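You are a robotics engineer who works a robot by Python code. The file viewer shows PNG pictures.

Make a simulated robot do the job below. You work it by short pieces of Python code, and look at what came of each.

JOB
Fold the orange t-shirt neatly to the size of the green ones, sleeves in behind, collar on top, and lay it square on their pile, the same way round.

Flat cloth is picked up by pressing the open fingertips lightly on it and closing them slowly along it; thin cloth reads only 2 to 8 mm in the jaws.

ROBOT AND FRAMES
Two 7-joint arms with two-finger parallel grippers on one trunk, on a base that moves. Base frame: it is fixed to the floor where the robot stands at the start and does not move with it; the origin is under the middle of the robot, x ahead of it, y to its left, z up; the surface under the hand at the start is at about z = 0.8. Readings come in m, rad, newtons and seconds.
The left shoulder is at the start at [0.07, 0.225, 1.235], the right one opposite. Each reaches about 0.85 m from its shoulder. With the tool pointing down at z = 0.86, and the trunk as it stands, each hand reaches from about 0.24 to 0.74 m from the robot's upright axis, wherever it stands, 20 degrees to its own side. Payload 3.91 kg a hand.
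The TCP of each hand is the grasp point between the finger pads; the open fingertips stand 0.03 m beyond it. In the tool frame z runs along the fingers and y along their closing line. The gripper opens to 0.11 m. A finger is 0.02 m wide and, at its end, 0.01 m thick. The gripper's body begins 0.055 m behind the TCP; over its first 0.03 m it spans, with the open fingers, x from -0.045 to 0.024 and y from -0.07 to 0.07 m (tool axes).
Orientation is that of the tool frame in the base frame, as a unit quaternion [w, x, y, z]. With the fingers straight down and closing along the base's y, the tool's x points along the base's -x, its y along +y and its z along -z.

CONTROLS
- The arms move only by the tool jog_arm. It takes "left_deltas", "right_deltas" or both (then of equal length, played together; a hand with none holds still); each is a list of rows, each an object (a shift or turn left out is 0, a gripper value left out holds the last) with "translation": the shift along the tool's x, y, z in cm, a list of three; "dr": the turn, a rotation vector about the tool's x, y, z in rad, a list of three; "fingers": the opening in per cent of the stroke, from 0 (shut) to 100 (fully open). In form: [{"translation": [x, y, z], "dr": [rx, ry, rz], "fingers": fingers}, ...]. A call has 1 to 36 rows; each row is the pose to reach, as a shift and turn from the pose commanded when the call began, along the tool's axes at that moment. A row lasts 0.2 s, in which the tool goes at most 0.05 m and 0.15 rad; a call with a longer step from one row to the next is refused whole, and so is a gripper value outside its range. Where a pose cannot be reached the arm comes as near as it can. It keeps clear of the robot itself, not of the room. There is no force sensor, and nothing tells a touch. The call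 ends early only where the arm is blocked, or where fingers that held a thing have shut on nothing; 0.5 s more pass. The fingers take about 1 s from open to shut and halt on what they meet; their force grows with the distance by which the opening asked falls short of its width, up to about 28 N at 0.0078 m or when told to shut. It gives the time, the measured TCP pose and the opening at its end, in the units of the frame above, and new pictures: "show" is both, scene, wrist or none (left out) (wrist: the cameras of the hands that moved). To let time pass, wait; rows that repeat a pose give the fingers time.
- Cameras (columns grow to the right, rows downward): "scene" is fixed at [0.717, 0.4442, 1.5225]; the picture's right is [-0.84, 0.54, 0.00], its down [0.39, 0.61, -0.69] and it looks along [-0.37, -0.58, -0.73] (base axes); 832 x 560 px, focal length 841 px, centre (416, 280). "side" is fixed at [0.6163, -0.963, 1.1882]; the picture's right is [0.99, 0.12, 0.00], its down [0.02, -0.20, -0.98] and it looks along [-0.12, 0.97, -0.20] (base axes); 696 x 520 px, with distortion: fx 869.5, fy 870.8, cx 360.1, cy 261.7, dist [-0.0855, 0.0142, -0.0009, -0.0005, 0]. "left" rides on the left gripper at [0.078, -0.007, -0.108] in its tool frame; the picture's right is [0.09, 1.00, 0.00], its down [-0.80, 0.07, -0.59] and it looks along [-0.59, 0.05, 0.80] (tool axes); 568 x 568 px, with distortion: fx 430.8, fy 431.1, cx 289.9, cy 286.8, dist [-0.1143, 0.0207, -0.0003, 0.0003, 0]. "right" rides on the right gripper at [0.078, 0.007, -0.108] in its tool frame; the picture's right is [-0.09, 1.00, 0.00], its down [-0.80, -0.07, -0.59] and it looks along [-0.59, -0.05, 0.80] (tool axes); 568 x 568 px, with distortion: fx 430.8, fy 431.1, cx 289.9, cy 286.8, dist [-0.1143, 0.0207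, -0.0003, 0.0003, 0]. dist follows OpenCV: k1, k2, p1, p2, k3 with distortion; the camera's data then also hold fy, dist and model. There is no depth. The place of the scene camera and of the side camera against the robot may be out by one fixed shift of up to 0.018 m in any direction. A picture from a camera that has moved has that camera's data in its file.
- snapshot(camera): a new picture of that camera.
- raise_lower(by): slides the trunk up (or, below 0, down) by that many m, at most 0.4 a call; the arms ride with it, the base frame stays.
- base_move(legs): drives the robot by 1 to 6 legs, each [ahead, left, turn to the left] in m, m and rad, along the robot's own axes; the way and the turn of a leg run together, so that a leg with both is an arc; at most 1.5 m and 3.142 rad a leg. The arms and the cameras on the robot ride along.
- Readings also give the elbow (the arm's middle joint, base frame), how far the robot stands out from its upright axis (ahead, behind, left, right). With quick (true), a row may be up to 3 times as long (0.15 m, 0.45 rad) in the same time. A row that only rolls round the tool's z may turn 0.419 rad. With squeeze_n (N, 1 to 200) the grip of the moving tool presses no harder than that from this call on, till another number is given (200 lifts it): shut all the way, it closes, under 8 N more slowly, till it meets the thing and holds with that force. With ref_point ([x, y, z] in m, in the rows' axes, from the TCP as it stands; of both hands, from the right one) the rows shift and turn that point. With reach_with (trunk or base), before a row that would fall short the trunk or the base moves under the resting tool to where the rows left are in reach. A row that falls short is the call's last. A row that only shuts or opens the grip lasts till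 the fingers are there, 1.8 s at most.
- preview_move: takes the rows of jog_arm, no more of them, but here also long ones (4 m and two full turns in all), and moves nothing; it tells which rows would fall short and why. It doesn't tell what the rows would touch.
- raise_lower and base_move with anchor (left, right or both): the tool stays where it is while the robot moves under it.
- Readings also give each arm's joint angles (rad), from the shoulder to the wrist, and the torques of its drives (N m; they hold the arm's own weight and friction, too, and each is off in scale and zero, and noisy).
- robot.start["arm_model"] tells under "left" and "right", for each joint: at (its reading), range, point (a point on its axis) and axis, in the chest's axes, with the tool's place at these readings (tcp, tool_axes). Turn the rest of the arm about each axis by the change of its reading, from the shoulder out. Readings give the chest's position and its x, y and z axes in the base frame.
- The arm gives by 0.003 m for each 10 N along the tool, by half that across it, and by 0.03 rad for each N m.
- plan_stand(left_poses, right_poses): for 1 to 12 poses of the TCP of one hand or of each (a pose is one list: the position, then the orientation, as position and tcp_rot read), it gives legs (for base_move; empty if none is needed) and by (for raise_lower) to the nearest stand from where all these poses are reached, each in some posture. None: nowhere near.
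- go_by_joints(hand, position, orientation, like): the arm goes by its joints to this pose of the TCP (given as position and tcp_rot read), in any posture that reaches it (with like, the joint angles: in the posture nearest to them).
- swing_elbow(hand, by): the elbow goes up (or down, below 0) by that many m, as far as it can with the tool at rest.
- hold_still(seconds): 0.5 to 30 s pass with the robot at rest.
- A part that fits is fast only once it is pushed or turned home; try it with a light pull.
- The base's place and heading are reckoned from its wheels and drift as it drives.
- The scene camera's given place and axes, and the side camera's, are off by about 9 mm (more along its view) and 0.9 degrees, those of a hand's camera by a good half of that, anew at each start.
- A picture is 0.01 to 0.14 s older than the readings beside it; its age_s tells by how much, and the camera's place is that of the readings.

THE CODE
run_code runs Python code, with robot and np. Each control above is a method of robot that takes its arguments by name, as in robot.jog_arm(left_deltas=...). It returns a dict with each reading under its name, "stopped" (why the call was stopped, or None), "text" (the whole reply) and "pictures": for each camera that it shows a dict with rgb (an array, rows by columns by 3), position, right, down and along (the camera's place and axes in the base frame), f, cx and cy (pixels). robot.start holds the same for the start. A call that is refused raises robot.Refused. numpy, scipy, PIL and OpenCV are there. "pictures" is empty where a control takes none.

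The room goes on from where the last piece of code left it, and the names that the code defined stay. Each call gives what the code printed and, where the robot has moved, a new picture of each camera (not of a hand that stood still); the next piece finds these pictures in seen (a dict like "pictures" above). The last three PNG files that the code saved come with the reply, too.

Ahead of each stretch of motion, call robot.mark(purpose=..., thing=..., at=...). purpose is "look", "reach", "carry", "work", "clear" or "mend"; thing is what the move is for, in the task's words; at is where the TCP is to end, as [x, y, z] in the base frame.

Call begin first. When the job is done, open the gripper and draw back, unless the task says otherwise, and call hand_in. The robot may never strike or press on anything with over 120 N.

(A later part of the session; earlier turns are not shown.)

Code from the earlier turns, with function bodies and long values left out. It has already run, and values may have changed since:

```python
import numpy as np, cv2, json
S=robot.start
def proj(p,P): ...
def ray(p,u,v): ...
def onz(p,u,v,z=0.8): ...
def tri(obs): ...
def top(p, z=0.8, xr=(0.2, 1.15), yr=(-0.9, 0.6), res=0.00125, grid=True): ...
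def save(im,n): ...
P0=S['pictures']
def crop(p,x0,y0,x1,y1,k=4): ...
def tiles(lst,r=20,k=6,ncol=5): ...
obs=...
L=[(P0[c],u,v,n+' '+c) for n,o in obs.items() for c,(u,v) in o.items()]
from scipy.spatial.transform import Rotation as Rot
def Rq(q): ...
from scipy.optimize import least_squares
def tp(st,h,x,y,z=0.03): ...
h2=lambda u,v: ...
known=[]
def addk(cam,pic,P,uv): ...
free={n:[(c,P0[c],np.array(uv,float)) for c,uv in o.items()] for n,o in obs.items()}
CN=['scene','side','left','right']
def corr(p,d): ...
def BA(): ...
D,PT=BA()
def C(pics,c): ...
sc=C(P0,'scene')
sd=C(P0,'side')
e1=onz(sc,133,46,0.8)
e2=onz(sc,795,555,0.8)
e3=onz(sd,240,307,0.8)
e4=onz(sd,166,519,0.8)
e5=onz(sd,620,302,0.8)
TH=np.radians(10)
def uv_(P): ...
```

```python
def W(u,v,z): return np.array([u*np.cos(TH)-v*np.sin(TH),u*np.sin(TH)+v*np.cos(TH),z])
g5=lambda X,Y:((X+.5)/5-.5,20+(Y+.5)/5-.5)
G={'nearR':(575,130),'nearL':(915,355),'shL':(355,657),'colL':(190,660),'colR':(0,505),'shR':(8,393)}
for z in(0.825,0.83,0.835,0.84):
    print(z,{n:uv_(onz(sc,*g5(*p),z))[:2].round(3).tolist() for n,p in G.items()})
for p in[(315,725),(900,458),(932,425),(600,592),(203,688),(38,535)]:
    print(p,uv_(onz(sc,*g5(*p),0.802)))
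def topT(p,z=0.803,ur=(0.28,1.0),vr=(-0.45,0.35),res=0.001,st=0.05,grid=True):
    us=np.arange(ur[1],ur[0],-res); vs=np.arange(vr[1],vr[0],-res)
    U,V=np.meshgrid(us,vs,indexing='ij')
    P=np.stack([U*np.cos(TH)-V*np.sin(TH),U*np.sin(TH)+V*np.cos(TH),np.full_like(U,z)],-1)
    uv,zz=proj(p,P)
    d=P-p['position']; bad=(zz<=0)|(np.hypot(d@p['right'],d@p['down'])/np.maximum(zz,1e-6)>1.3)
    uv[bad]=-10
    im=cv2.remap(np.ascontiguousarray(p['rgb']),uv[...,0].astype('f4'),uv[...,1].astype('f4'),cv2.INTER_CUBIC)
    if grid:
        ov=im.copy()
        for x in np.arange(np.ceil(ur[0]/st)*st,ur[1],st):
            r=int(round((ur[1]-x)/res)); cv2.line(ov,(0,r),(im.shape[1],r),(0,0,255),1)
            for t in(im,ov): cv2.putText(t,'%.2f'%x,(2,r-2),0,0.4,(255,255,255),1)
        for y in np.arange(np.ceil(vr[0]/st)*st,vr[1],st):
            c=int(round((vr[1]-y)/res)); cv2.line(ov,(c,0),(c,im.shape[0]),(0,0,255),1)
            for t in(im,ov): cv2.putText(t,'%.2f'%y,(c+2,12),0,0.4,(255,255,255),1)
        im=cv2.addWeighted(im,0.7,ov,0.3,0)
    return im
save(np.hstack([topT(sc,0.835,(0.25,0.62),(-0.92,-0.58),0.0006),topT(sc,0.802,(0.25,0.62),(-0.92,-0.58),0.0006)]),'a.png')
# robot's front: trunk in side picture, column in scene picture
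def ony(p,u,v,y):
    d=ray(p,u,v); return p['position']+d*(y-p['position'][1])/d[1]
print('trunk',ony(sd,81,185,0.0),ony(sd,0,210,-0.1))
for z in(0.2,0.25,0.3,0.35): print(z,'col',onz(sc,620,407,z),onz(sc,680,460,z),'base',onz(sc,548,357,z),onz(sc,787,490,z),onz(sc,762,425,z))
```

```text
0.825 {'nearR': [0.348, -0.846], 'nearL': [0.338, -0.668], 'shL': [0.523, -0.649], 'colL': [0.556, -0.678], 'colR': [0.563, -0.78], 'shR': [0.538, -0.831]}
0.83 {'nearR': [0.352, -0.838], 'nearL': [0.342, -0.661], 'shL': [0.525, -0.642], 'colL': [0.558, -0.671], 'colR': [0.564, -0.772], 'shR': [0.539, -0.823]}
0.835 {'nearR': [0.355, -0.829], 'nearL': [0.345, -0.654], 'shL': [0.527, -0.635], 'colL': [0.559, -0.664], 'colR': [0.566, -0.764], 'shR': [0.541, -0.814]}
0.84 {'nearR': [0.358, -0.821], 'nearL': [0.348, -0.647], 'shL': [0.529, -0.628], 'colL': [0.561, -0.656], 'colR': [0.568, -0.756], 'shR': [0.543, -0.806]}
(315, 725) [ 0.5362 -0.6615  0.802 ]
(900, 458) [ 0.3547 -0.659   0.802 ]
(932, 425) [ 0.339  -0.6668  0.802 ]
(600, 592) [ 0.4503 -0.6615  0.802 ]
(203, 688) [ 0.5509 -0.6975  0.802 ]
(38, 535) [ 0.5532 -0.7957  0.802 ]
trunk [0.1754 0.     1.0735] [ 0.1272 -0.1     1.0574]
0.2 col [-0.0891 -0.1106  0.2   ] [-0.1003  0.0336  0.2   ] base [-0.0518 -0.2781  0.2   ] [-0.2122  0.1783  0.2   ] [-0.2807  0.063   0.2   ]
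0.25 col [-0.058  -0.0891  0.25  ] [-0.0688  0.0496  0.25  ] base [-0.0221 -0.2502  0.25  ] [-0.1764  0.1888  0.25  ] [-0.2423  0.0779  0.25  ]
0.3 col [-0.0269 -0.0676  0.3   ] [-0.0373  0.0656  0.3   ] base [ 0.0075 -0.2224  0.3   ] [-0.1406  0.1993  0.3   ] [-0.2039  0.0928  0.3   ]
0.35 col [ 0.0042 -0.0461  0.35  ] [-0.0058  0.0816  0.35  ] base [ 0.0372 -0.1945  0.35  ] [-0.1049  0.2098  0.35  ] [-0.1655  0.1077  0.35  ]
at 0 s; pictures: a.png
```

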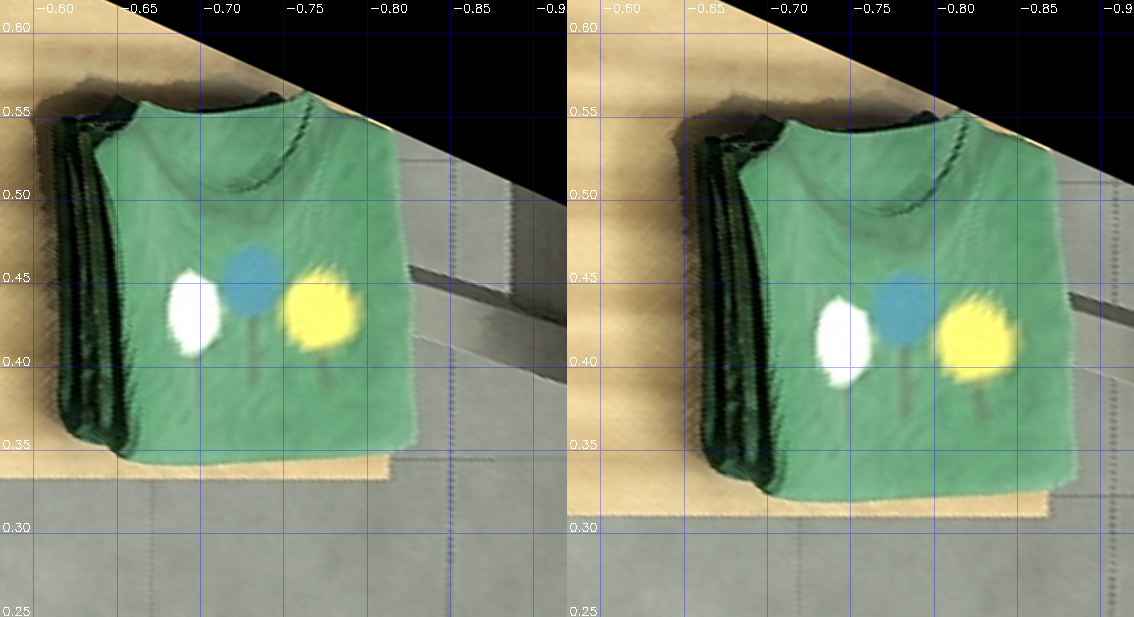

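```python
AM=S['arm_model']
def fk(h,q,allpts=False):
    m=AM[h]; T=np.eye(4); pts=[];axs=[]
    for i in range(7):
        a=np.array(m['axis'][i]);a=a/np.linalg.norm(a);p=np.array(m['point'][i])
        pts.append(T[:3,:3]@p+T[:3,3]);axs.append(T[:3,:3]@a)
        R=Rot.from_rotvec(a*(q[i]-m['at'][i])).as_matrix()
        M=np.eye(4);M[:3,:3]=R;M[:3,3]=p-R@p; T=T@M
    P=T[:3,:3]@np.array(m['tcp'])+T[:3,3]; R=T[:3,:3]@np.array(m['tool_axes']).T
    return (P,R,np.array(pts),np.array(axs)) if allpts else (P,R)
def ik(h,P,R,q0=None):
    m=AM[h]; lo,hi=np.array(m['range']).T; q0=np.array(m['at'] if q0 is None else q0)
    def f(q):
        p,r=fk(h,q); return np.concatenate([(p-P)*10,Rot.from_matrix(r@R.T).as_rotvec()*2,(q-q0)*0.01])
    s=least_squares(f,np.clip(q0,lo+.021,hi-.021),bounds=(lo+.02,hi-.02))
    return s.x,np.linalg.norm(s.fun[:3])/10,np.linalg.norm(s.fun[3:6])/2
R0=np.diag([-1.,1,-1])
Rz=lambda a:Rot.from_rotvec([0,0,a]).as_matrix()
UU=W(1,0,0);VV=W(0,1,0);ZZ=np.array([0,0,1.])
def ori(yaw,lu=0,lv=0):
    # yaw (deg) against the table; lu: body leans toward +u, lv: body leans toward +v (deg)
    return Rot.from_rotvec(VV*np.radians(lu)).as_matrix()@Rot.from_rotvec(-UU*np.radians(lv)).as_matrix()@Rz(TH+np.radians(yaw))@R0
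def tip(u,v,z,R): return (W(u,v,z)-0.03*R[:,2],R)   # TCP pose from finger tip centre
def chk(h,pose,bu,bv,bh=0,dz=0,q0=None):
    B=Rz(TH+np.radians(bh)); c=W(bu,bv,1.2346+dz)+B@np.array([0.0065,0,0])
    q,e,er=ik(h,B.T@(pose[0]-c),B.T@pose[1],q0)
    return q,e,er
for nm,bu,dz,lst in [('near',0.09,-0.05,[('left',0.40,0.04,-90,0),('left',0.65,0.04,-90,20),('left',0.68,0.04,-90,30),('right',0.48,-0.27,90,0),('right',0.58,-0.27,90,30),('right',0.61,-0.27,90,40)]),
                     ('far',0.19,-0.05,[('left',0.855,0.04,-90,0),('left',0.60,0.04,-90,-35),('right',0.775,-0.27,90,0),('right',0.67,-0.27,90,-35)])]:
    for h,u,v,yw,lu in lst:
        q,e,er=chk(h,tip(u,v,0.803,ori(yw,lu)),bu,-0.12,0,dz); print(nm,h,u,lu,q.round(2),round(e,4),round(er,3))
```

```text
near left 0.4 0 [ 2.02  0.57 -2.45  2.33 -0.86 -0.11  1.54] 0.0 0.0
near left 0.65 20 [ 1.61 -0.03 -2.55  0.66 -1.25  1.    0.66] 0.0001 0.001
near left 0.68 30 [ 1.55 -0.05 -2.55  0.51 -1.31  1.05  0.55] 0.0251 0.193
near right 0.48 0 [ 2.    0.5  -2.42  2.07 -0.85  0.06  1.43] 0.0 0.0
near right 0.58 30 [ 1.69  0.03 -2.55  0.95 -1.2   1.05  0.79] 0.0 0.0
near right 0.61 40 [ 1.57 -0.05 -2.55  0.65 -1.45  1.13  0.5 ] 0.0209 0.169
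far left 0.855 0 [ 1.61 -0.02 -2.55  0.58 -0.93  0.79  0.86] 0.0001 0.0
far left 0.6 -35 [ 1.92  0.48 -2.55  2.32 -0.74 -0.85  1.57] 0.0 0.0
far right 0.775 0 [ 1.87  0.17 -2.55  1.26 -0.74  0.54  1.18] 0.0 0.0
far right 0.67 -35 [ 1.96  0.43 -2.55  2.12 -0.65 -0.67  1.46] 0.0 0.0
at 0 s; pictures: none, as the robot has not moved
```

```python
from scipy.interpolate import PchipInterpolator, CubicSpline
ST=S
CMD={};GAP={'left':0.11,'right':0.11}
def sync(st=None):
    st=st or ST
    for h in('left','right'): CMD[h]=(np.array(st[h+'_position'],float),Rq(st[h+'_tcp_rot']))
sync()
def spline(h,keys):
    # keys: (row, (pos,R), gap or None); returns a list of (pos,R,gap), one per row
    ts=[0];ps=[CMD[h][0]];Rs=[CMD[h][1]];gs=[GAP[h]]
    for t,pose,g in keys:
        ts.append(t);ps.append(pose[0]);Rs.append(pose[1]);gs.append(gs[-1] if g is None else g)
    rv=np.array([Rot.from_matrix(R@Rs[0].T).as_rotvec() for R in Rs])
    T=np.arange(1,ts[-1]+1)
    tt=[-1]+ts+[ts[-1]+1]
    pad=lambda a:np.concatenate([a[:1],a,a[-1:]])
    P=PchipInterpolator(tt,pad(np.array(ps)))(T);RV=PchipInterpolator(tt,pad(rv))(T);Gp=np.interp(T,ts,gs)
    return [(P[i],Rot.from_rotvec(RV[i]).as_matrix()@Rs[0],Gp[i]) for i in range(len(T))]
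def rows(h,path):
    p0,R0_=CMD[h]
    return [{'translation':(R0_.T@(p-p0)*100).tolist(),'dr':Rot.from_matrix(R0_.T@R).as_rotvec().tolist(),'fingers':float(np.clip(g/0.11*100,0,100))} for p,R,g in path]
def steps(h,path):
    pp=[CMD[h]]+[(p,R) for p,R,g in path]
    return max(np.linalg.norm(a[0]-b[0]) for a,b in zip(pp,pp[1:])),max(Rot.from_matrix(a[1]@b[1].T).magnitude() for a,b in zip(pp,pp[1:]))
def rep(st):
    for h in('left','right'):
        p=np.array(st[h+'_position']);R=Rq(st[h+'_tcp_rot'])
        print(h,'tip',uv_(p+0.03*R[:,2]),'err',uv_(p-CMD[h][0]),'rot err',round(Rot.from_matrix(R@CMD[h][1].T).magnitude(),4),'gap',st[h+'_finger_gap'],'\n   q',st[h+'_joint angles'],'tau',st[h+'_joint torques'],'elbow',st[h+'_elbow'])
    print('t',st['time'],'stopped',st['stopped'],'base',st['robot x, y, heading'],'chest',st['chest position'])
def play(paths,preview=False,**kw):
    global ST
    a={h+'_deltas':rows(h,p) for h,p in paths.items()}
    if preview:
        print({h:np.round(steps(h,p),3) for h,p in paths.items()}); r=robot.preview_move(**a); print(r['text']); return r
    r=robot.jog_arm(**a,**kw); ST=r
    for h,p in paths.items(): CMD[h]=(p[-1][0],p[-1][1]);GAP[h]=p[-1][2]
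    rep(r); return r
pl=spline('left',[(9,(np.array([0.33,0.18,0.96]),Rz(np.radians(-60))@R0),0.06)])
pr=spline('right',[(9,(np.array([0.33,-0.16,0.97]),Rz(np.radians(15))@R0),0.06)])
play({'left':pl,'right':pr},preview=True)
```

```text
{'left': array([0.035, 0.174]), 'right': array([0.026, 0.043])}
every row is in reach
at 0 s; pictures: scene, side
```

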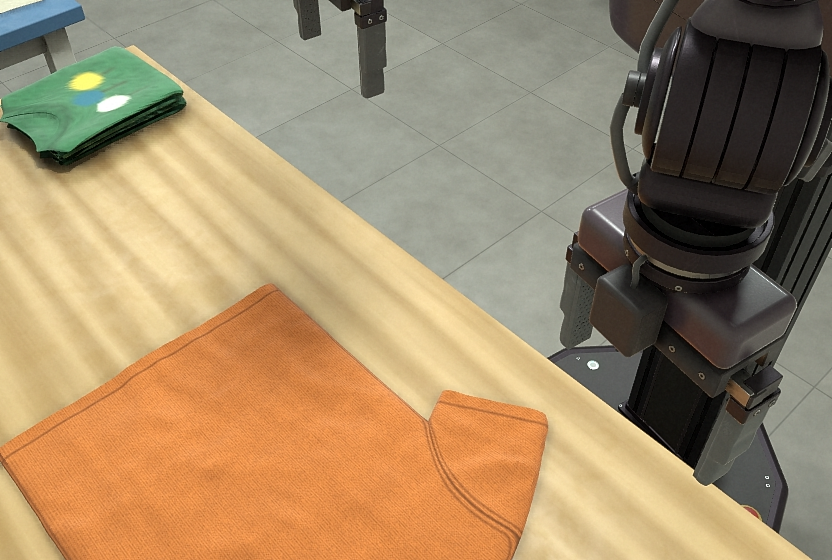

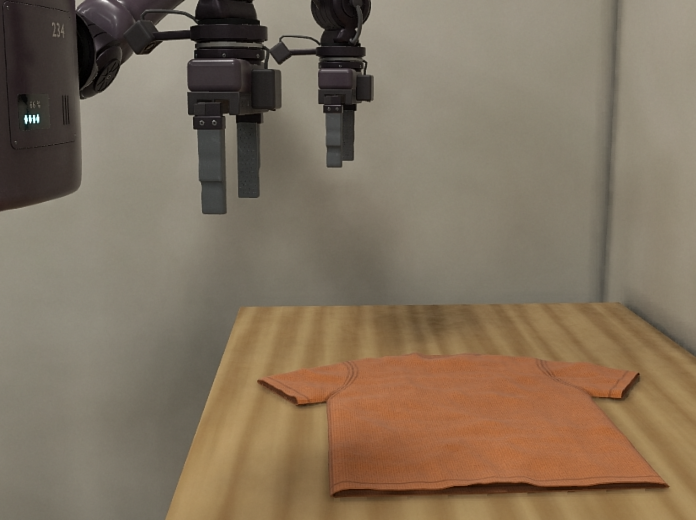

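```python
pl=spline('left',[(11,(np.array([0.33,0.18,0.96]),Rz(np.radians(-60))@R0),0.06)])
pr=spline('right',[(11,(np.array([0.33,-0.16,0.97]),Rz(np.radians(15))@R0),0.06)])
print(steps('left',pl))
robot.mark(purpose='reach',thing='orange t-shirt, near sleeve and hem corner',at=[0.33,-0.16,0.97])
r=play({'left':pl,'right':pr})
```

```text
(np.float64(0.028383010794773594), 0.14240651410015767)
left tip [0.3553 0.1197 0.9303] err [-0.001  -0.0003  0.0003] rot err 0.0049 gap 0.0605 
   q [2.121, 0.829, -2.21, 2.389, -1.164, 0.089, 1.99] tau [10.72, -2.18, 6.48, -0.41, -0.11, 0.09, 0.11] elbow [0.259, 0.435, 1.337]
right tip [ 0.2972 -0.215   0.9395] err [-0.0002 -0.0003 -0.0005] rot err 0.0058 gap 0.0601 
   q [2.138, 0.757, -2.182, 2.386, -1.141, 0.131, 2.845] tau [10.17, -2.3, 6.33, -0.91, -0.13, -0.04, -0.08] elbow [0.269, -0.419, 1.349]
t 3.4 stopped None base [-0.002, 0.0014, 0.0] chest [0.0041, 0.0002, 1.2347]
at 3 s; pictures: scene, right, left, side
```

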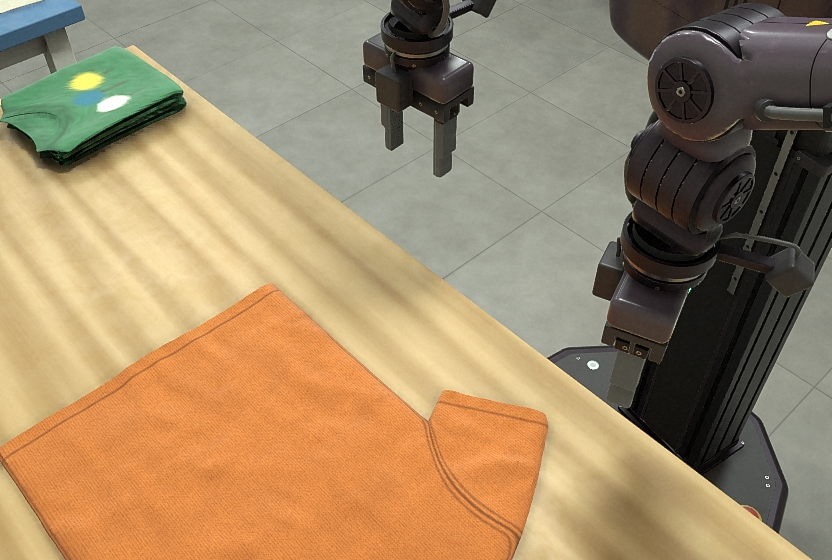

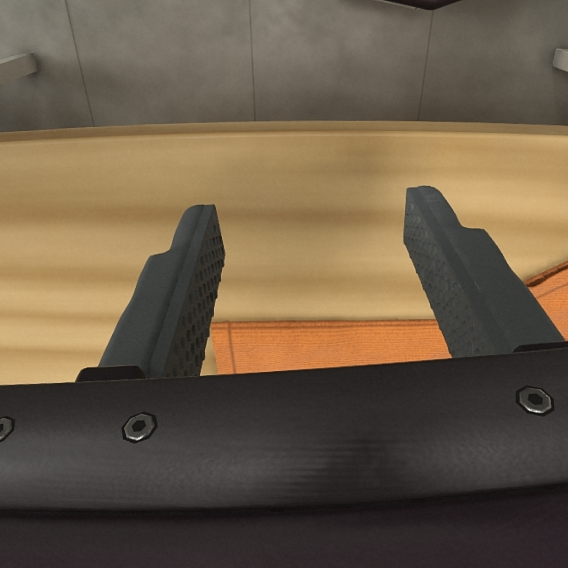

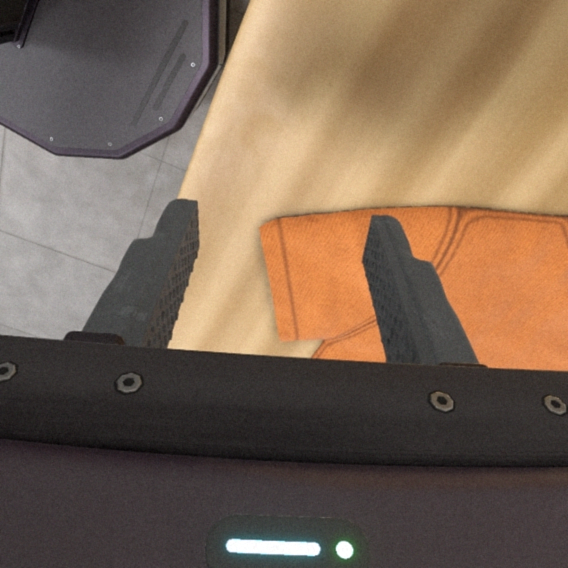

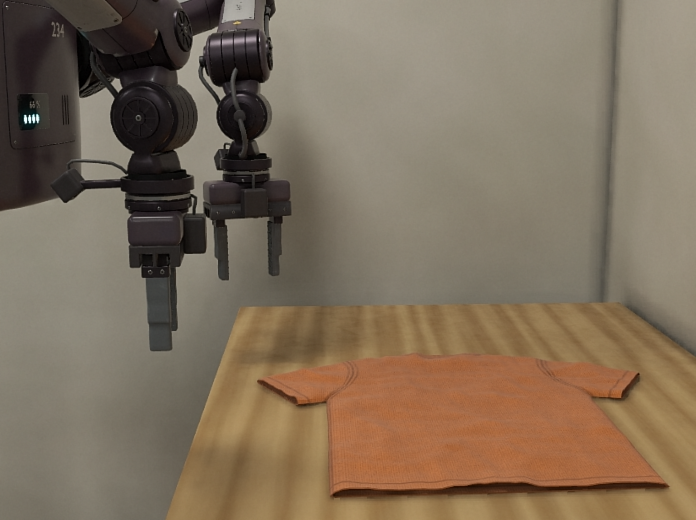

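```python
P1=dict(seen);S1=ST
rc=C(P1,'right');lc=C(P1,'left')
print('legs',uv_(onz(rc,33,54,0)),uv_(onz(rc,39,70,0)),uv_(onz(rc,557,49,0)),uv_(onz(rc,553,66,0)),'floor seen to',uv_(onz(rc,300,121,0)))
print('base',uv_(onz(lc,222,40,0.25)),uv_(onz(lc,125,157,0.25)),uv_(onz(rc,432,10,0.25)))
L=[]
for n in('hemN','slvNup','slvNlo','pitN','shN'):
    for c in('left','right'):
        (u,v),z=proj(C(P1,c),PT[n])
        if 0<u<568 and 0<v<380: L.append((P1[c],u,v,'%s %s %.0f %.0f'%(n,c,u,v)))
for c in CN:
    for h in(['left','right'] if c in('scene','side') else [c]):
        g=S1[h+'_finger_gap']/2
        for x in(-.01,.01):
            for s in(-1,1):
                (u,v),z=proj(C(P1,c),tp(S1,h,x,s*g))
                if c in('left','right'): L.append((P1[c],u,v,'%s %+.2f %+d %.0f %.0f'%(c,x,s,u,v)))
save(tiles(L),'a.png')
def overlay(pics,st,cam,k=2):
    im=cv2.resize(pics[cam]['rgb'],None,fx=k,fy=k,interpolation=cv2.INTER_CUBIC)
    for h in('left','right'):
        g=st[h+'_finger_gap']/2
        for s in(-1,1):
            pts=np.array([tp(st,h,x,s*y) for x,y in((-.01,g),(.01,g),(.01,g+.01),(-.01,g+.01))])
            uv,_=proj(C(pics,cam),pts)
            cv2.polylines(im,[np.int32((uv+0.5)*k)],True,(0,255,0),1)
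    return im
save(overlay(P1,S1,'scene',3)[250:1350,1050:2050],'b.png');save(overlay(P1,S1,'side',3)[600:1200,300:1000],'c.png')
```

```text
legs [ 0.3439 -0.8116  0.    ] [ 0.3797 -0.8073  0.    ] [0.3384 0.4033 0.    ] [0.3762 0.4047 0.    ] floor seen to [ 0.5189 -0.1931  0.    ]
base [0.2565 0.0664 0.25  ] [ 0.1543 -0.2079  0.25  ] [0.2626 0.0187 0.25  ]
at 3 s; pictures: a.png, b.png, c.png
```

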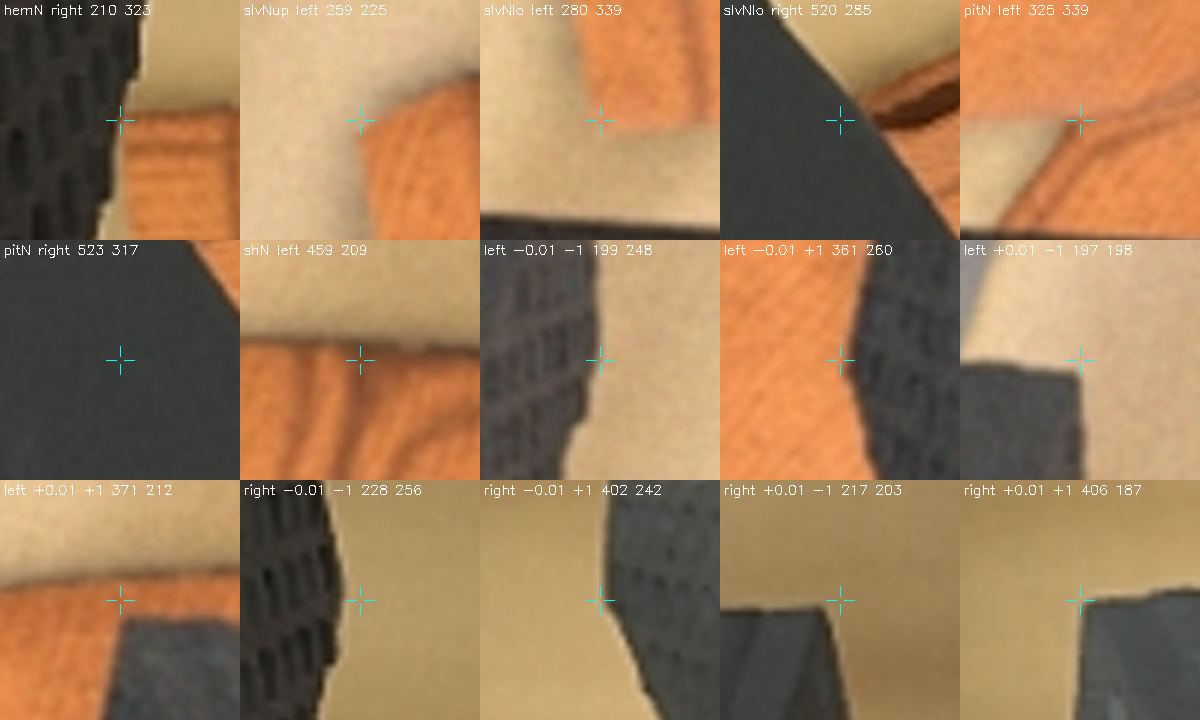

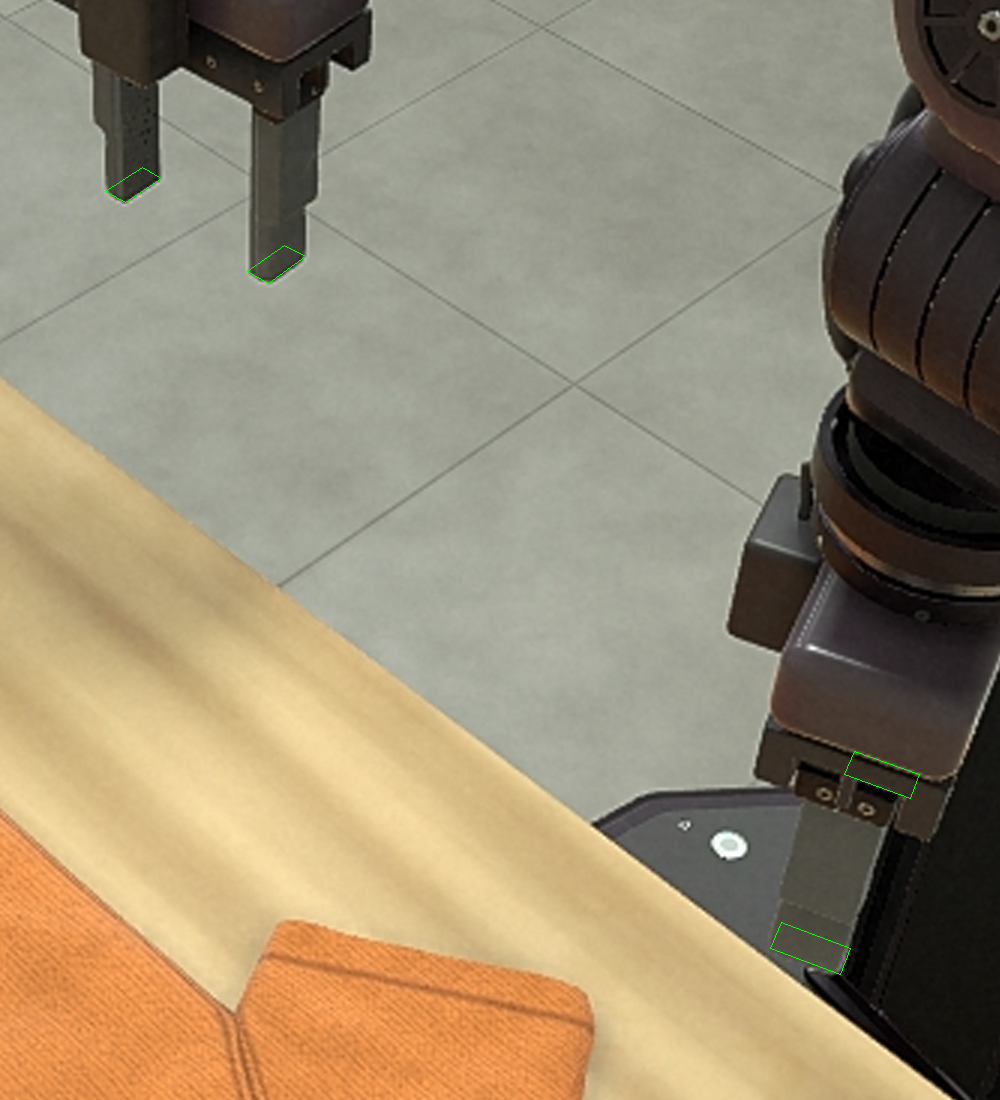

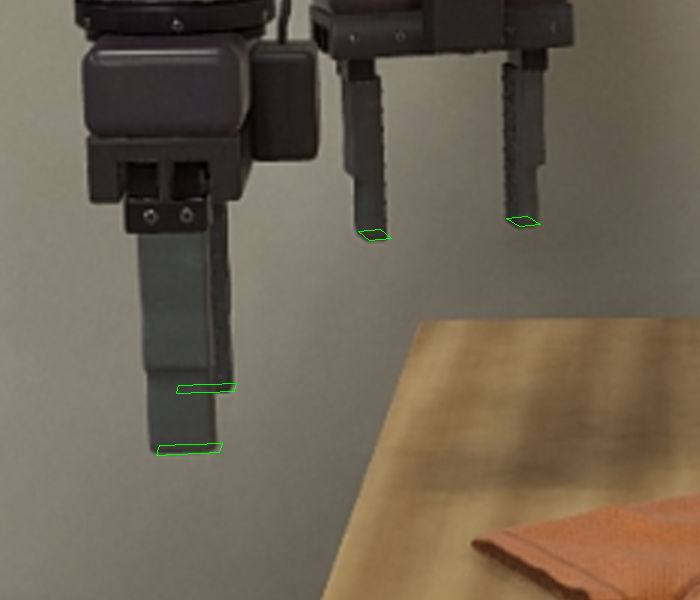

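```python
def goto_base(u,v,hd):
    global ST
    x,y,a=ST['robot x, y, heading']; T=W(u,v,0); da=TH+np.radians(hd)-a
    d=Rz(-a-da/2)@np.array([T[0]-x,T[1]-y,0]); s=1 if abs(da)<1e-6 else (da/2)/np.sin(da/2)
    return [float(d[0]*s),float(d[1]*s),float(da)]
robot.mark(purpose='reach',thing='orange t-shirt, near sleeve and hem corner',at=W(0.48,-0.27,0.87).tolist())
leg=goto_base(0.09,-0.12,0);print(leg)
ST=robot.base_move(legs=[leg]);sync();rep(ST)
pl=spline('left',[(15,tip(0.402,0.042,0.835,ori(-90)),0.036)])
pr=spline('right',[(15,tip(0.483,-0.268,0.835,ori(90)),0.036)])
print(steps('left',pl),steps('right',pr))
r=play({'left':pl,'right':pr})
```

```text
[0.10211614378916518, -0.11341222343074049, 0.17453292519943295]
left tip [0.4196 0.0582 0.9303] err [0. 0. 0.] rot err 0.0 gap 0.0605 
   q [2.121, 0.829, -2.21, 2.391, -1.164, 0.089, 1.99] tau [10.68, -0.98, 6.15, -0.49, -0.12, -0.08, 0.09] elbow [0.2911, 0.371, 1.337]
right tip [ 0.4186 -0.2816  0.9393] err [0. 0. 0.] rot err 0.0 gap 0.0601 
   q [2.14, 0.757, -2.182, 2.386, -1.141, 0.131, 2.845] tau [10.6, -1.4, 6.63, -0.68, -0.15, -0.12, -0.04] elbow [0.445, -0.47, 1.349]
t 5.3 stopped None base [0.1079, -0.1009, 0.168] chest [0.1134, -0.1015, 1.2347]
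(np.float64(0.009809272653120135), 0.052006704484982444) (np.float64(0.012320248888204786), 0.1316026730574193)
left tip [0.402  0.0425 0.8354] err [0.0001 0.0005 0.0004] rot err 0.006 gap 0.0374 
   q [1.756, 0.745, -2.208, 2.281, -1.086, -0.216, 1.449] tau [11.13, 0.23, 6.18, 1.61, -0.01, 0.01, 0.08] elbow [0.334, 0.359, 1.264]
right tip [ 0.4823 -0.2676  0.8352] err [-0.0006  0.0005  0.0002] rot err 0.0056 gap 0.0349 
   q [1.763, 0.62, -2.169, 2.007, -1.065, -0.056, 1.314] tau [13.51, -0.05, 7.44, 0.69, -0.21, -0.13, -0.04] elbow [0.49, -0.428, 1.271]
t 9.7 stopped None base [0.1079, -0.1008, 0.168] chest [0.1134, -0.101, 1.2332]
at 10 s; pictures: scene, right, left, side
```

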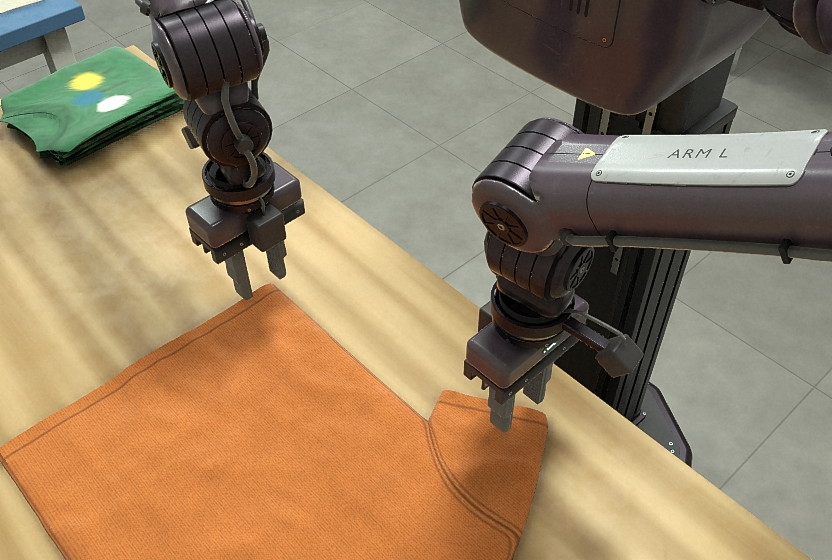

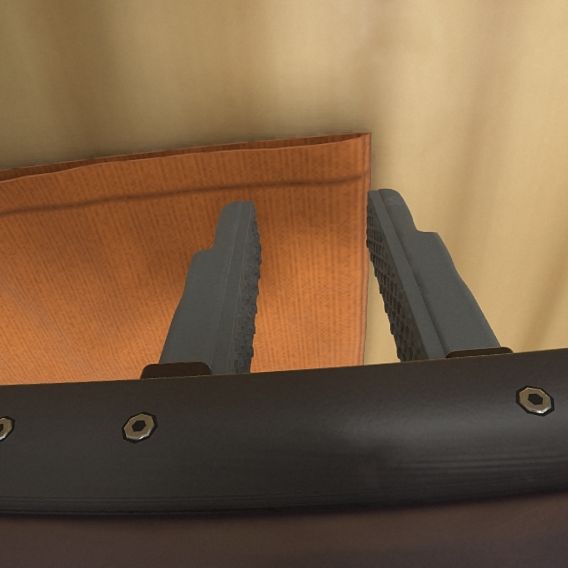

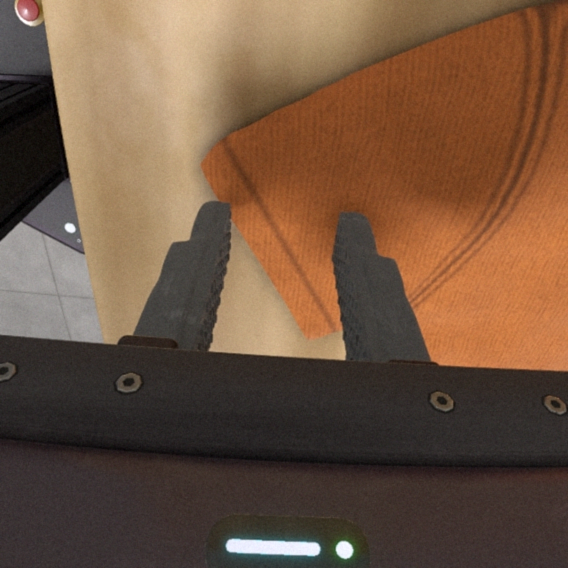

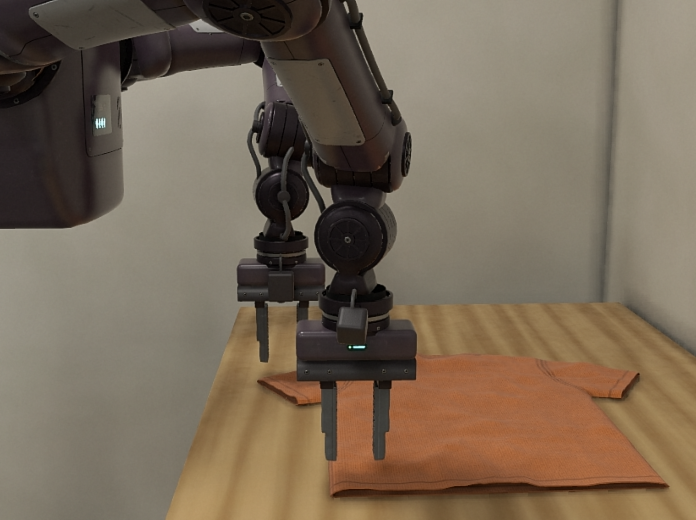

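```python
P2=dict(seen);S2=ST
rc=C(P2,'right');lc=C(P2,'left')
print('hemN',uv_(onz(rc,371,133,0.802)),uv_(onz(rc,364,360,0.802)),uv_(PT['hemN']))
print('slvNup',uv_(onz(lc,201,164,0.802)),uv_(PT['slvNup']),'lo',uv_(onz(lc,309,339,0.802)),uv_(PT['slvNlo']))
X,e=tri([(rc,371,133),(C(P1,'right'),210.5,322),(C(P0,'right'),277,179),(sc,272,284),(sd,331,496)]);print(uv_(X),np.round(e,4))
X,e=tri([(lc,201,164),(C(P1,'left'),259,227),(sc,547,414),(sd,257,381)]);print(uv_(X),np.round(e,4))
def foot(im,cam,h,z=0.802,k=2,col=(0,255,0),pose=None,g=None):
    pose=pose or CMD[h]; g=(GAP[h] if g is None else g)/2
    for s in(-1,1):
        pts=np.array([pose[0]+pose[1]@np.array([x,s*y,0.03]) for x,y in((-.01,g),(.01,g),(.01,g+.01),(-.01,g+.01))]);pts[:,2]=z
        uv,_=proj(cam,pts); cv2.polylines(im,[np.int32((uv+0.5)*k)],True,col,1)
    return im
big=lambda p,k=2:cv2.resize(p['rgb'],None,fx=k,fy=k,interpolation=cv2.INTER_CUBIC)
save(np.hstack([foot(big(lc),lc,'left')[100:700,200:900],foot(big(rc),rc,'right')[100:700,200:900]]),'a.png')
save(overlay(P2,S2,'scene',2)[400:1000,300:1300],'b.png');save(overlay(P2,S2,'side',3)[900:1560,600:1400],'c.png')
```

```text
hemN [ 0.4586 -0.2845  0.802 ] [ 0.4593 -0.1654  0.802 ] [ 0.4613 -0.2873  0.8019]
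slvNup [0.3672 0.0516 0.802 ] [0.367  0.0511 0.8017] lo [ 0.4228 -0.0409  0.802 ] [ 0.4249 -0.041   0.802 ]
[ 0.4605 -0.2866  0.8024] [0.0026 0.0006 0.0012 0.0021 0.001 ]
[0.3672 0.0508 0.8019] [0.0007 0.0012 0.0004 0.0004]
at 10 s; pictures: a.png, b.png, c.png
```

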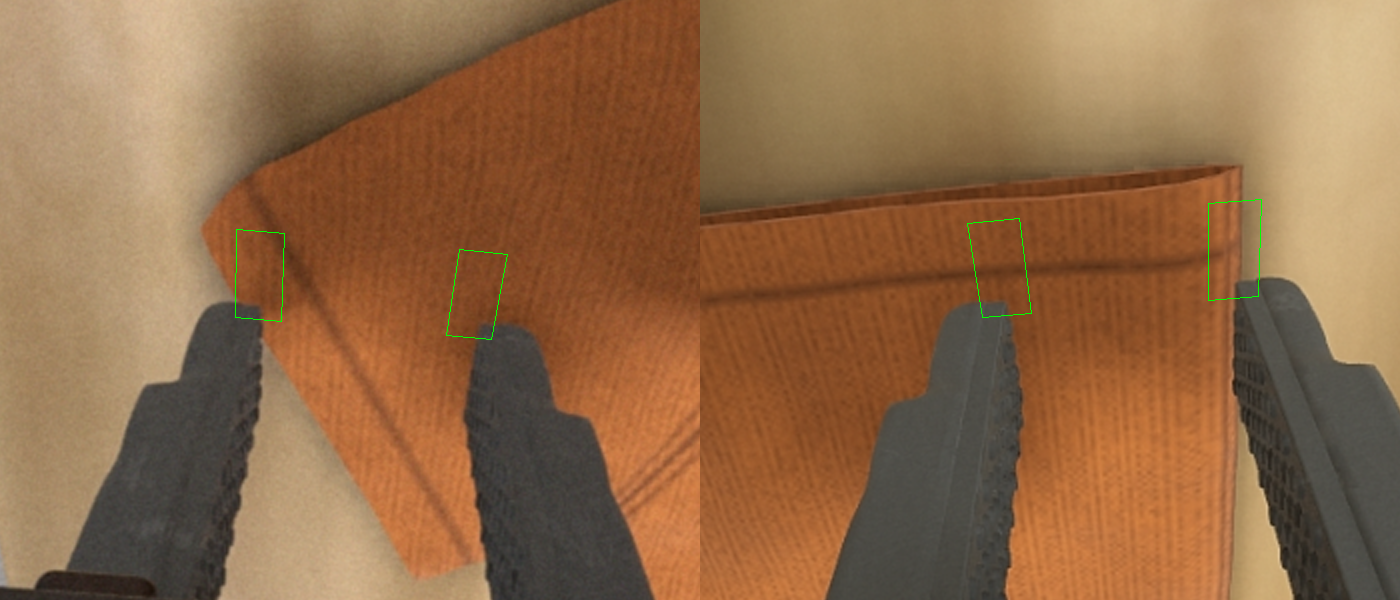

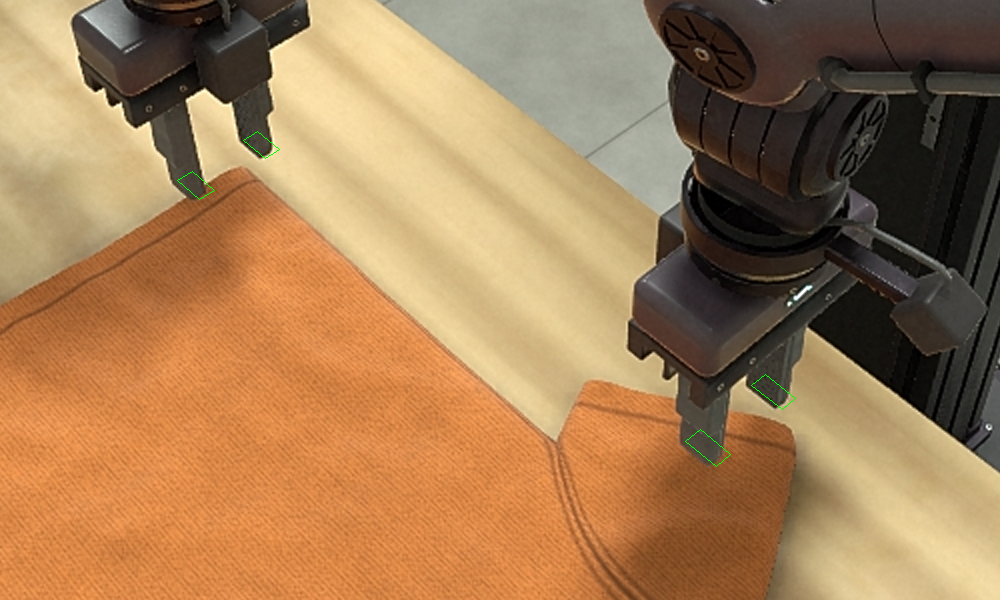

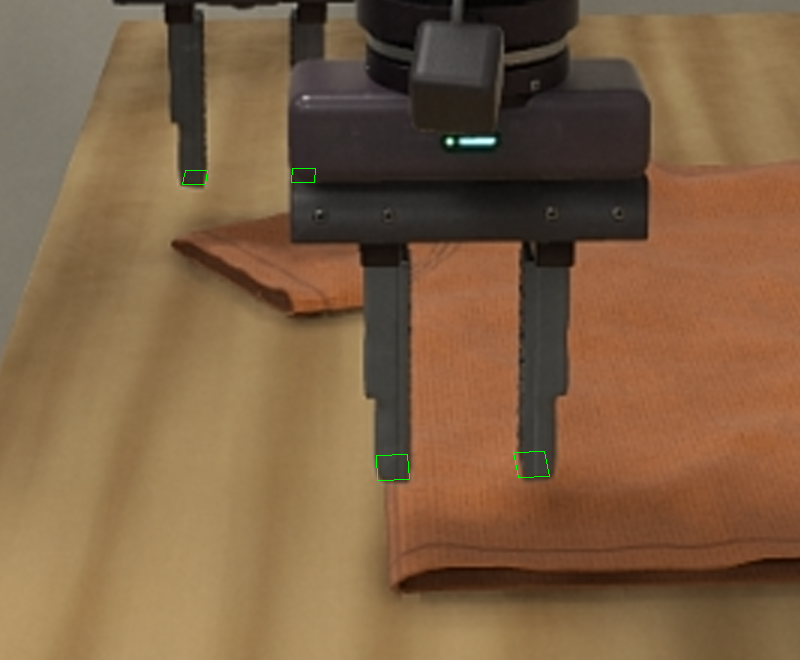

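```python
robot.mark(purpose='reach',thing='orange t-shirt, near sleeve and hem corner',at=W(0.481,-0.268,0.831).tolist())
pl=spline('left',[(3,tip(0.401,0.042,0.810,ori(-90)),None),(6,tip(0.401,0.042,0.8005,ori(-90)),None)])
pr=spline('right',[(3,tip(0.481,-0.268,0.810,ori(90)),None),(6,tip(0.481,-0.268,0.8005,ori(90)),None)])
tau0={h:np.array(ST[h+'_joint torques']) for h in CMD}
r=play({'left':pl,'right':pr})
def force(st,h,t0):
    P,R,pts,axs=fk(h,st[h+'_joint angles'],True); P=P+0.03*R[:,2]
    J=np.cross(axs,P-pts); dt=np.array(st[h+'_joint torques'])-t0
    return np.linalg.lstsq(J,-dt,rcond=None)[0]
for h in CMD: print(h,force(ST,h,tau0[h]))
```

```text
left tip [0.4012 0.0421 0.8024] err [0.0001 0.0003 0.0019] rot err 0.0071 gap 0.0353 
   q [1.609, 0.749, -2.185, 2.203, -1.056, -0.312, 1.363] tau [9.5, 0.81, 5.0, 1.9, 0.2, 0.0, 0.07] elbow [0.335, 0.36, 1.233]
right tip [ 0.4799 -0.2679  0.803 ] err [-0.0011  0.0001  0.0025] rot err 0.0056 gap 0.0349 
   q [1.681, 0.595, -2.199, 1.95, -1.009, -0.12, 1.283] tau [12.16, -0.11, 6.39, 1.25, 0.02, 0.11, -0.06] elbow [0.495, -0.421, 1.252]
t 11.6 stopped None base [0.1079, -0.1008, 0.168] chest [0.1126, -0.1011, 1.2358]
left [ 1.2203 -0.1951  4.0037]
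right [ 1.1729 -0.234   2.9482]
at 12 s; pictures: scene, right, left, side
```

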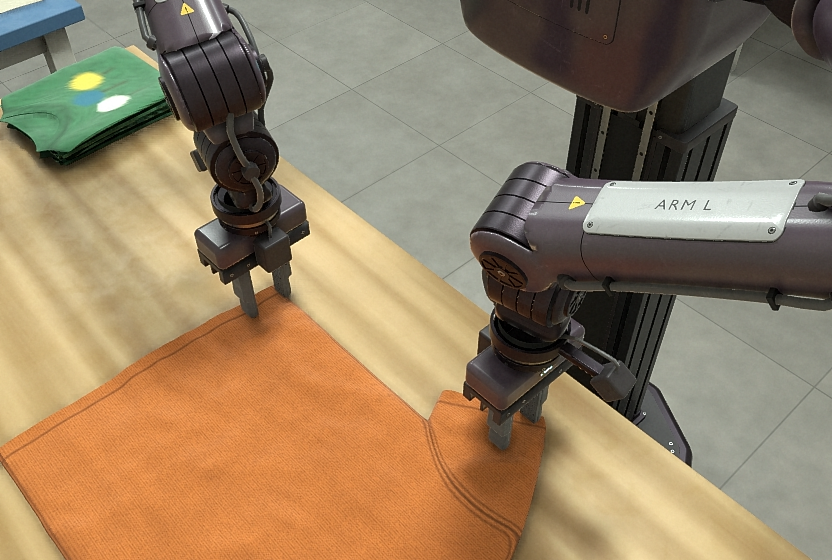

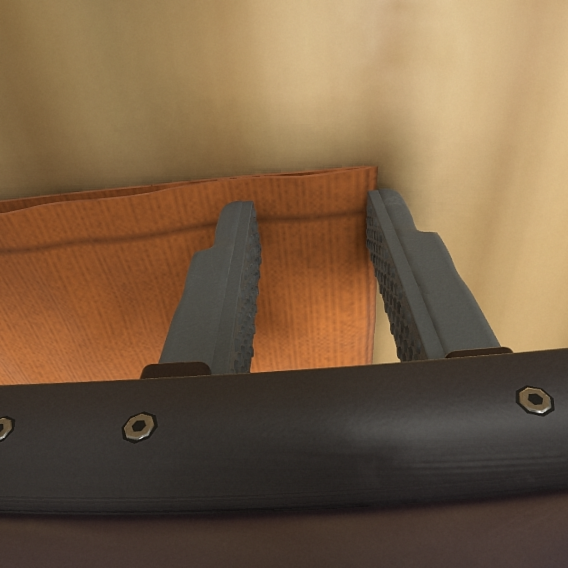

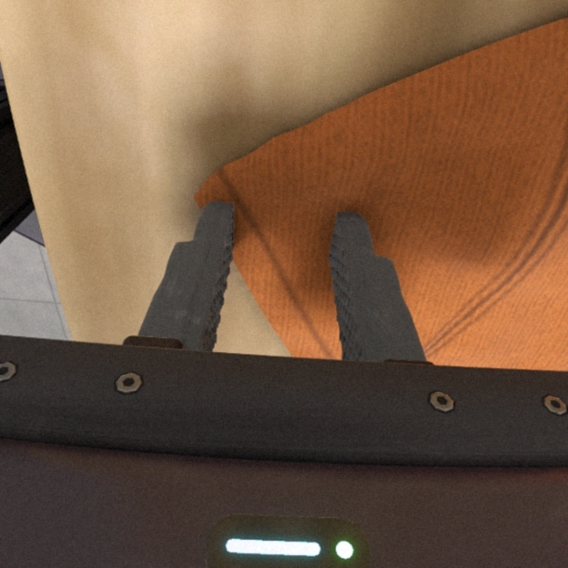

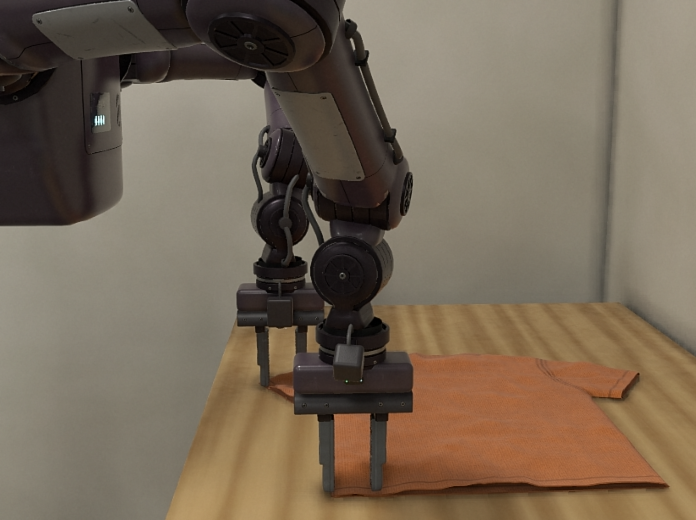

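```python
def pinch(h,dirv,n=8,hold=3,frac=1.0,gend=0.005,dz=0):
    p0,R=CMD[h];g0=GAP[h];out=[]
    for i in range(1,n+1):
        g=g0*(1-i/n); out.append((p0+dirv*frac*(g0-max(g,gend))/2+ZZ*dz*i/n,R,g))
    return out+[out[-1]]*hold
r=play({'left':pinch('left',UU,hold=1),'right':pinch('right',UU,hold=1)})
```

```text
left tip [0.4159 0.0421 0.8025] err [-0.0005  0.0001  0.002 ] rot err 0.0067 gap 0.0036 
   q [1.613, 0.737, -2.169, 2.155, -1.063, -0.276, 1.339] tau [10.67, 0.4, 5.54, 1.39, 0.03, -0.12, 0.07] elbow [0.338, 0.358, 1.234]
right tip [ 0.4943 -0.2676  0.8031] err [-0.0024  0.0004  0.0026] rot err 0.0051 gap 0.005 
   q [1.677, 0.581, -2.19, 1.901, -1.009, -0.094, 1.258] tau [12.55, -0.45, 6.44, 0.07, 0.11, -0.31, -0.08] elbow [0.497, -0.417, 1.252]
t 18.7 stopped None base [0.1079, -0.1008, 0.168] chest [0.1123, -0.1012, 1.2357]
at 19 s; pictures: scene, right, left, side
```

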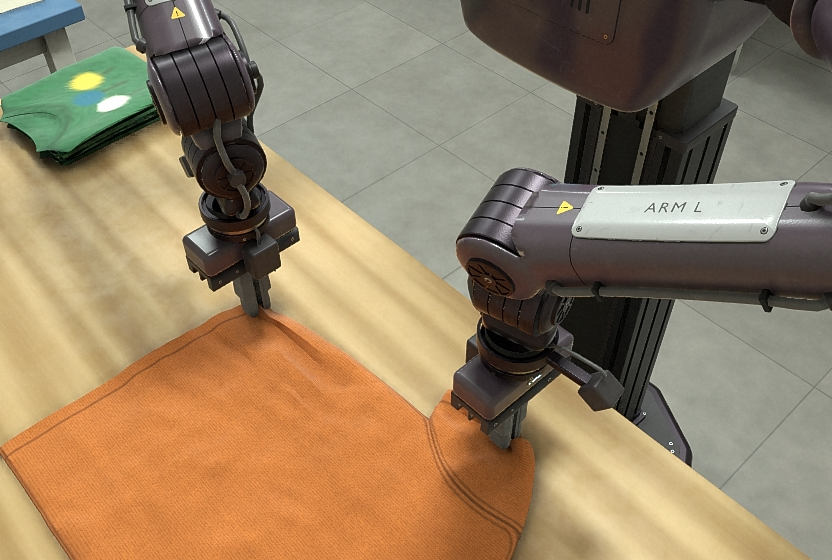

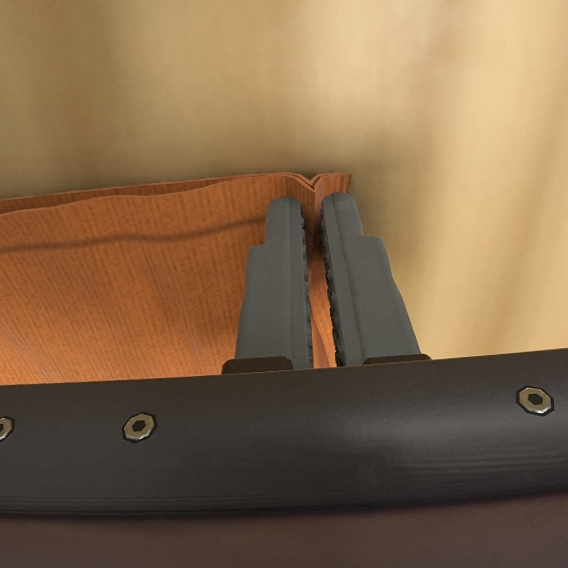

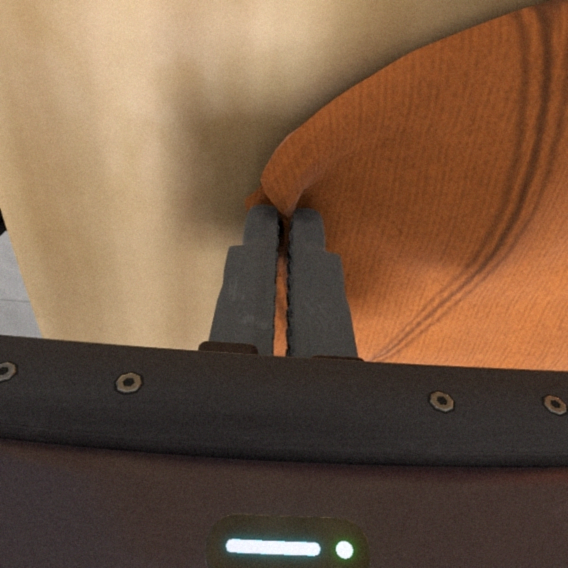

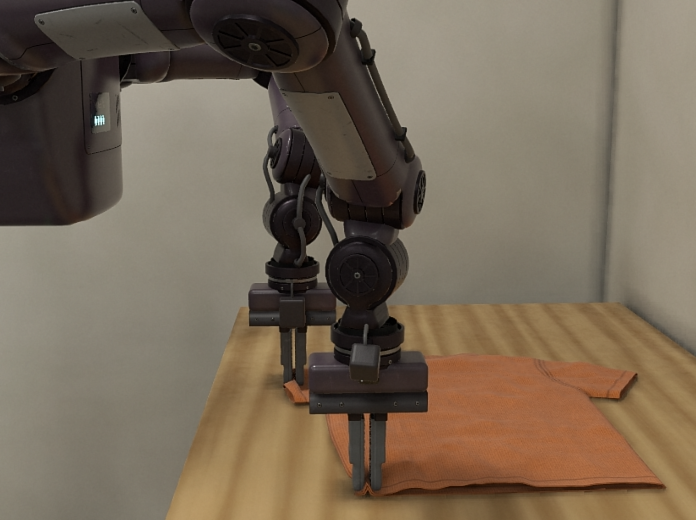

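```python
P3=dict(seen);S3=ST
print(ST['time'],{h:(uv_(CMD[h][0]),GAP[h]) for h in CMD})
sd3=C(P3,'side');sc3=C(P3,'scene')
save(crop(P3['side'],260,340,696,520,3),'a.png')
save(np.hstack([crop(P3['right'],200,130,400,330,3),crop(P3['left'],190,100,390,300,3)]),'b.png')
save(np.hstack([topT(sc3,0.803,(0.33,0.92),(-0.35,0.22)),topT(sd3,0.803,(0.33,0.92),(-0.35,0.22))]),'c.png')
print(uv_(onz(sd3,665,487,0.802)),uv_(onz(sd3,637,372,0.802)))
```

```text
18.7 {'left': (array([0.4165, 0.042 , 0.8305]), np.float64(0.0)), 'right': (array([ 0.4965, -0.268 ,  0.8305]), np.float64(0.0))}
[ 0.7876 -0.2905  0.802 ] [0.8861 0.0561 0.802 ]
at 19 s; pictures: a.png, b.png, c.png
```

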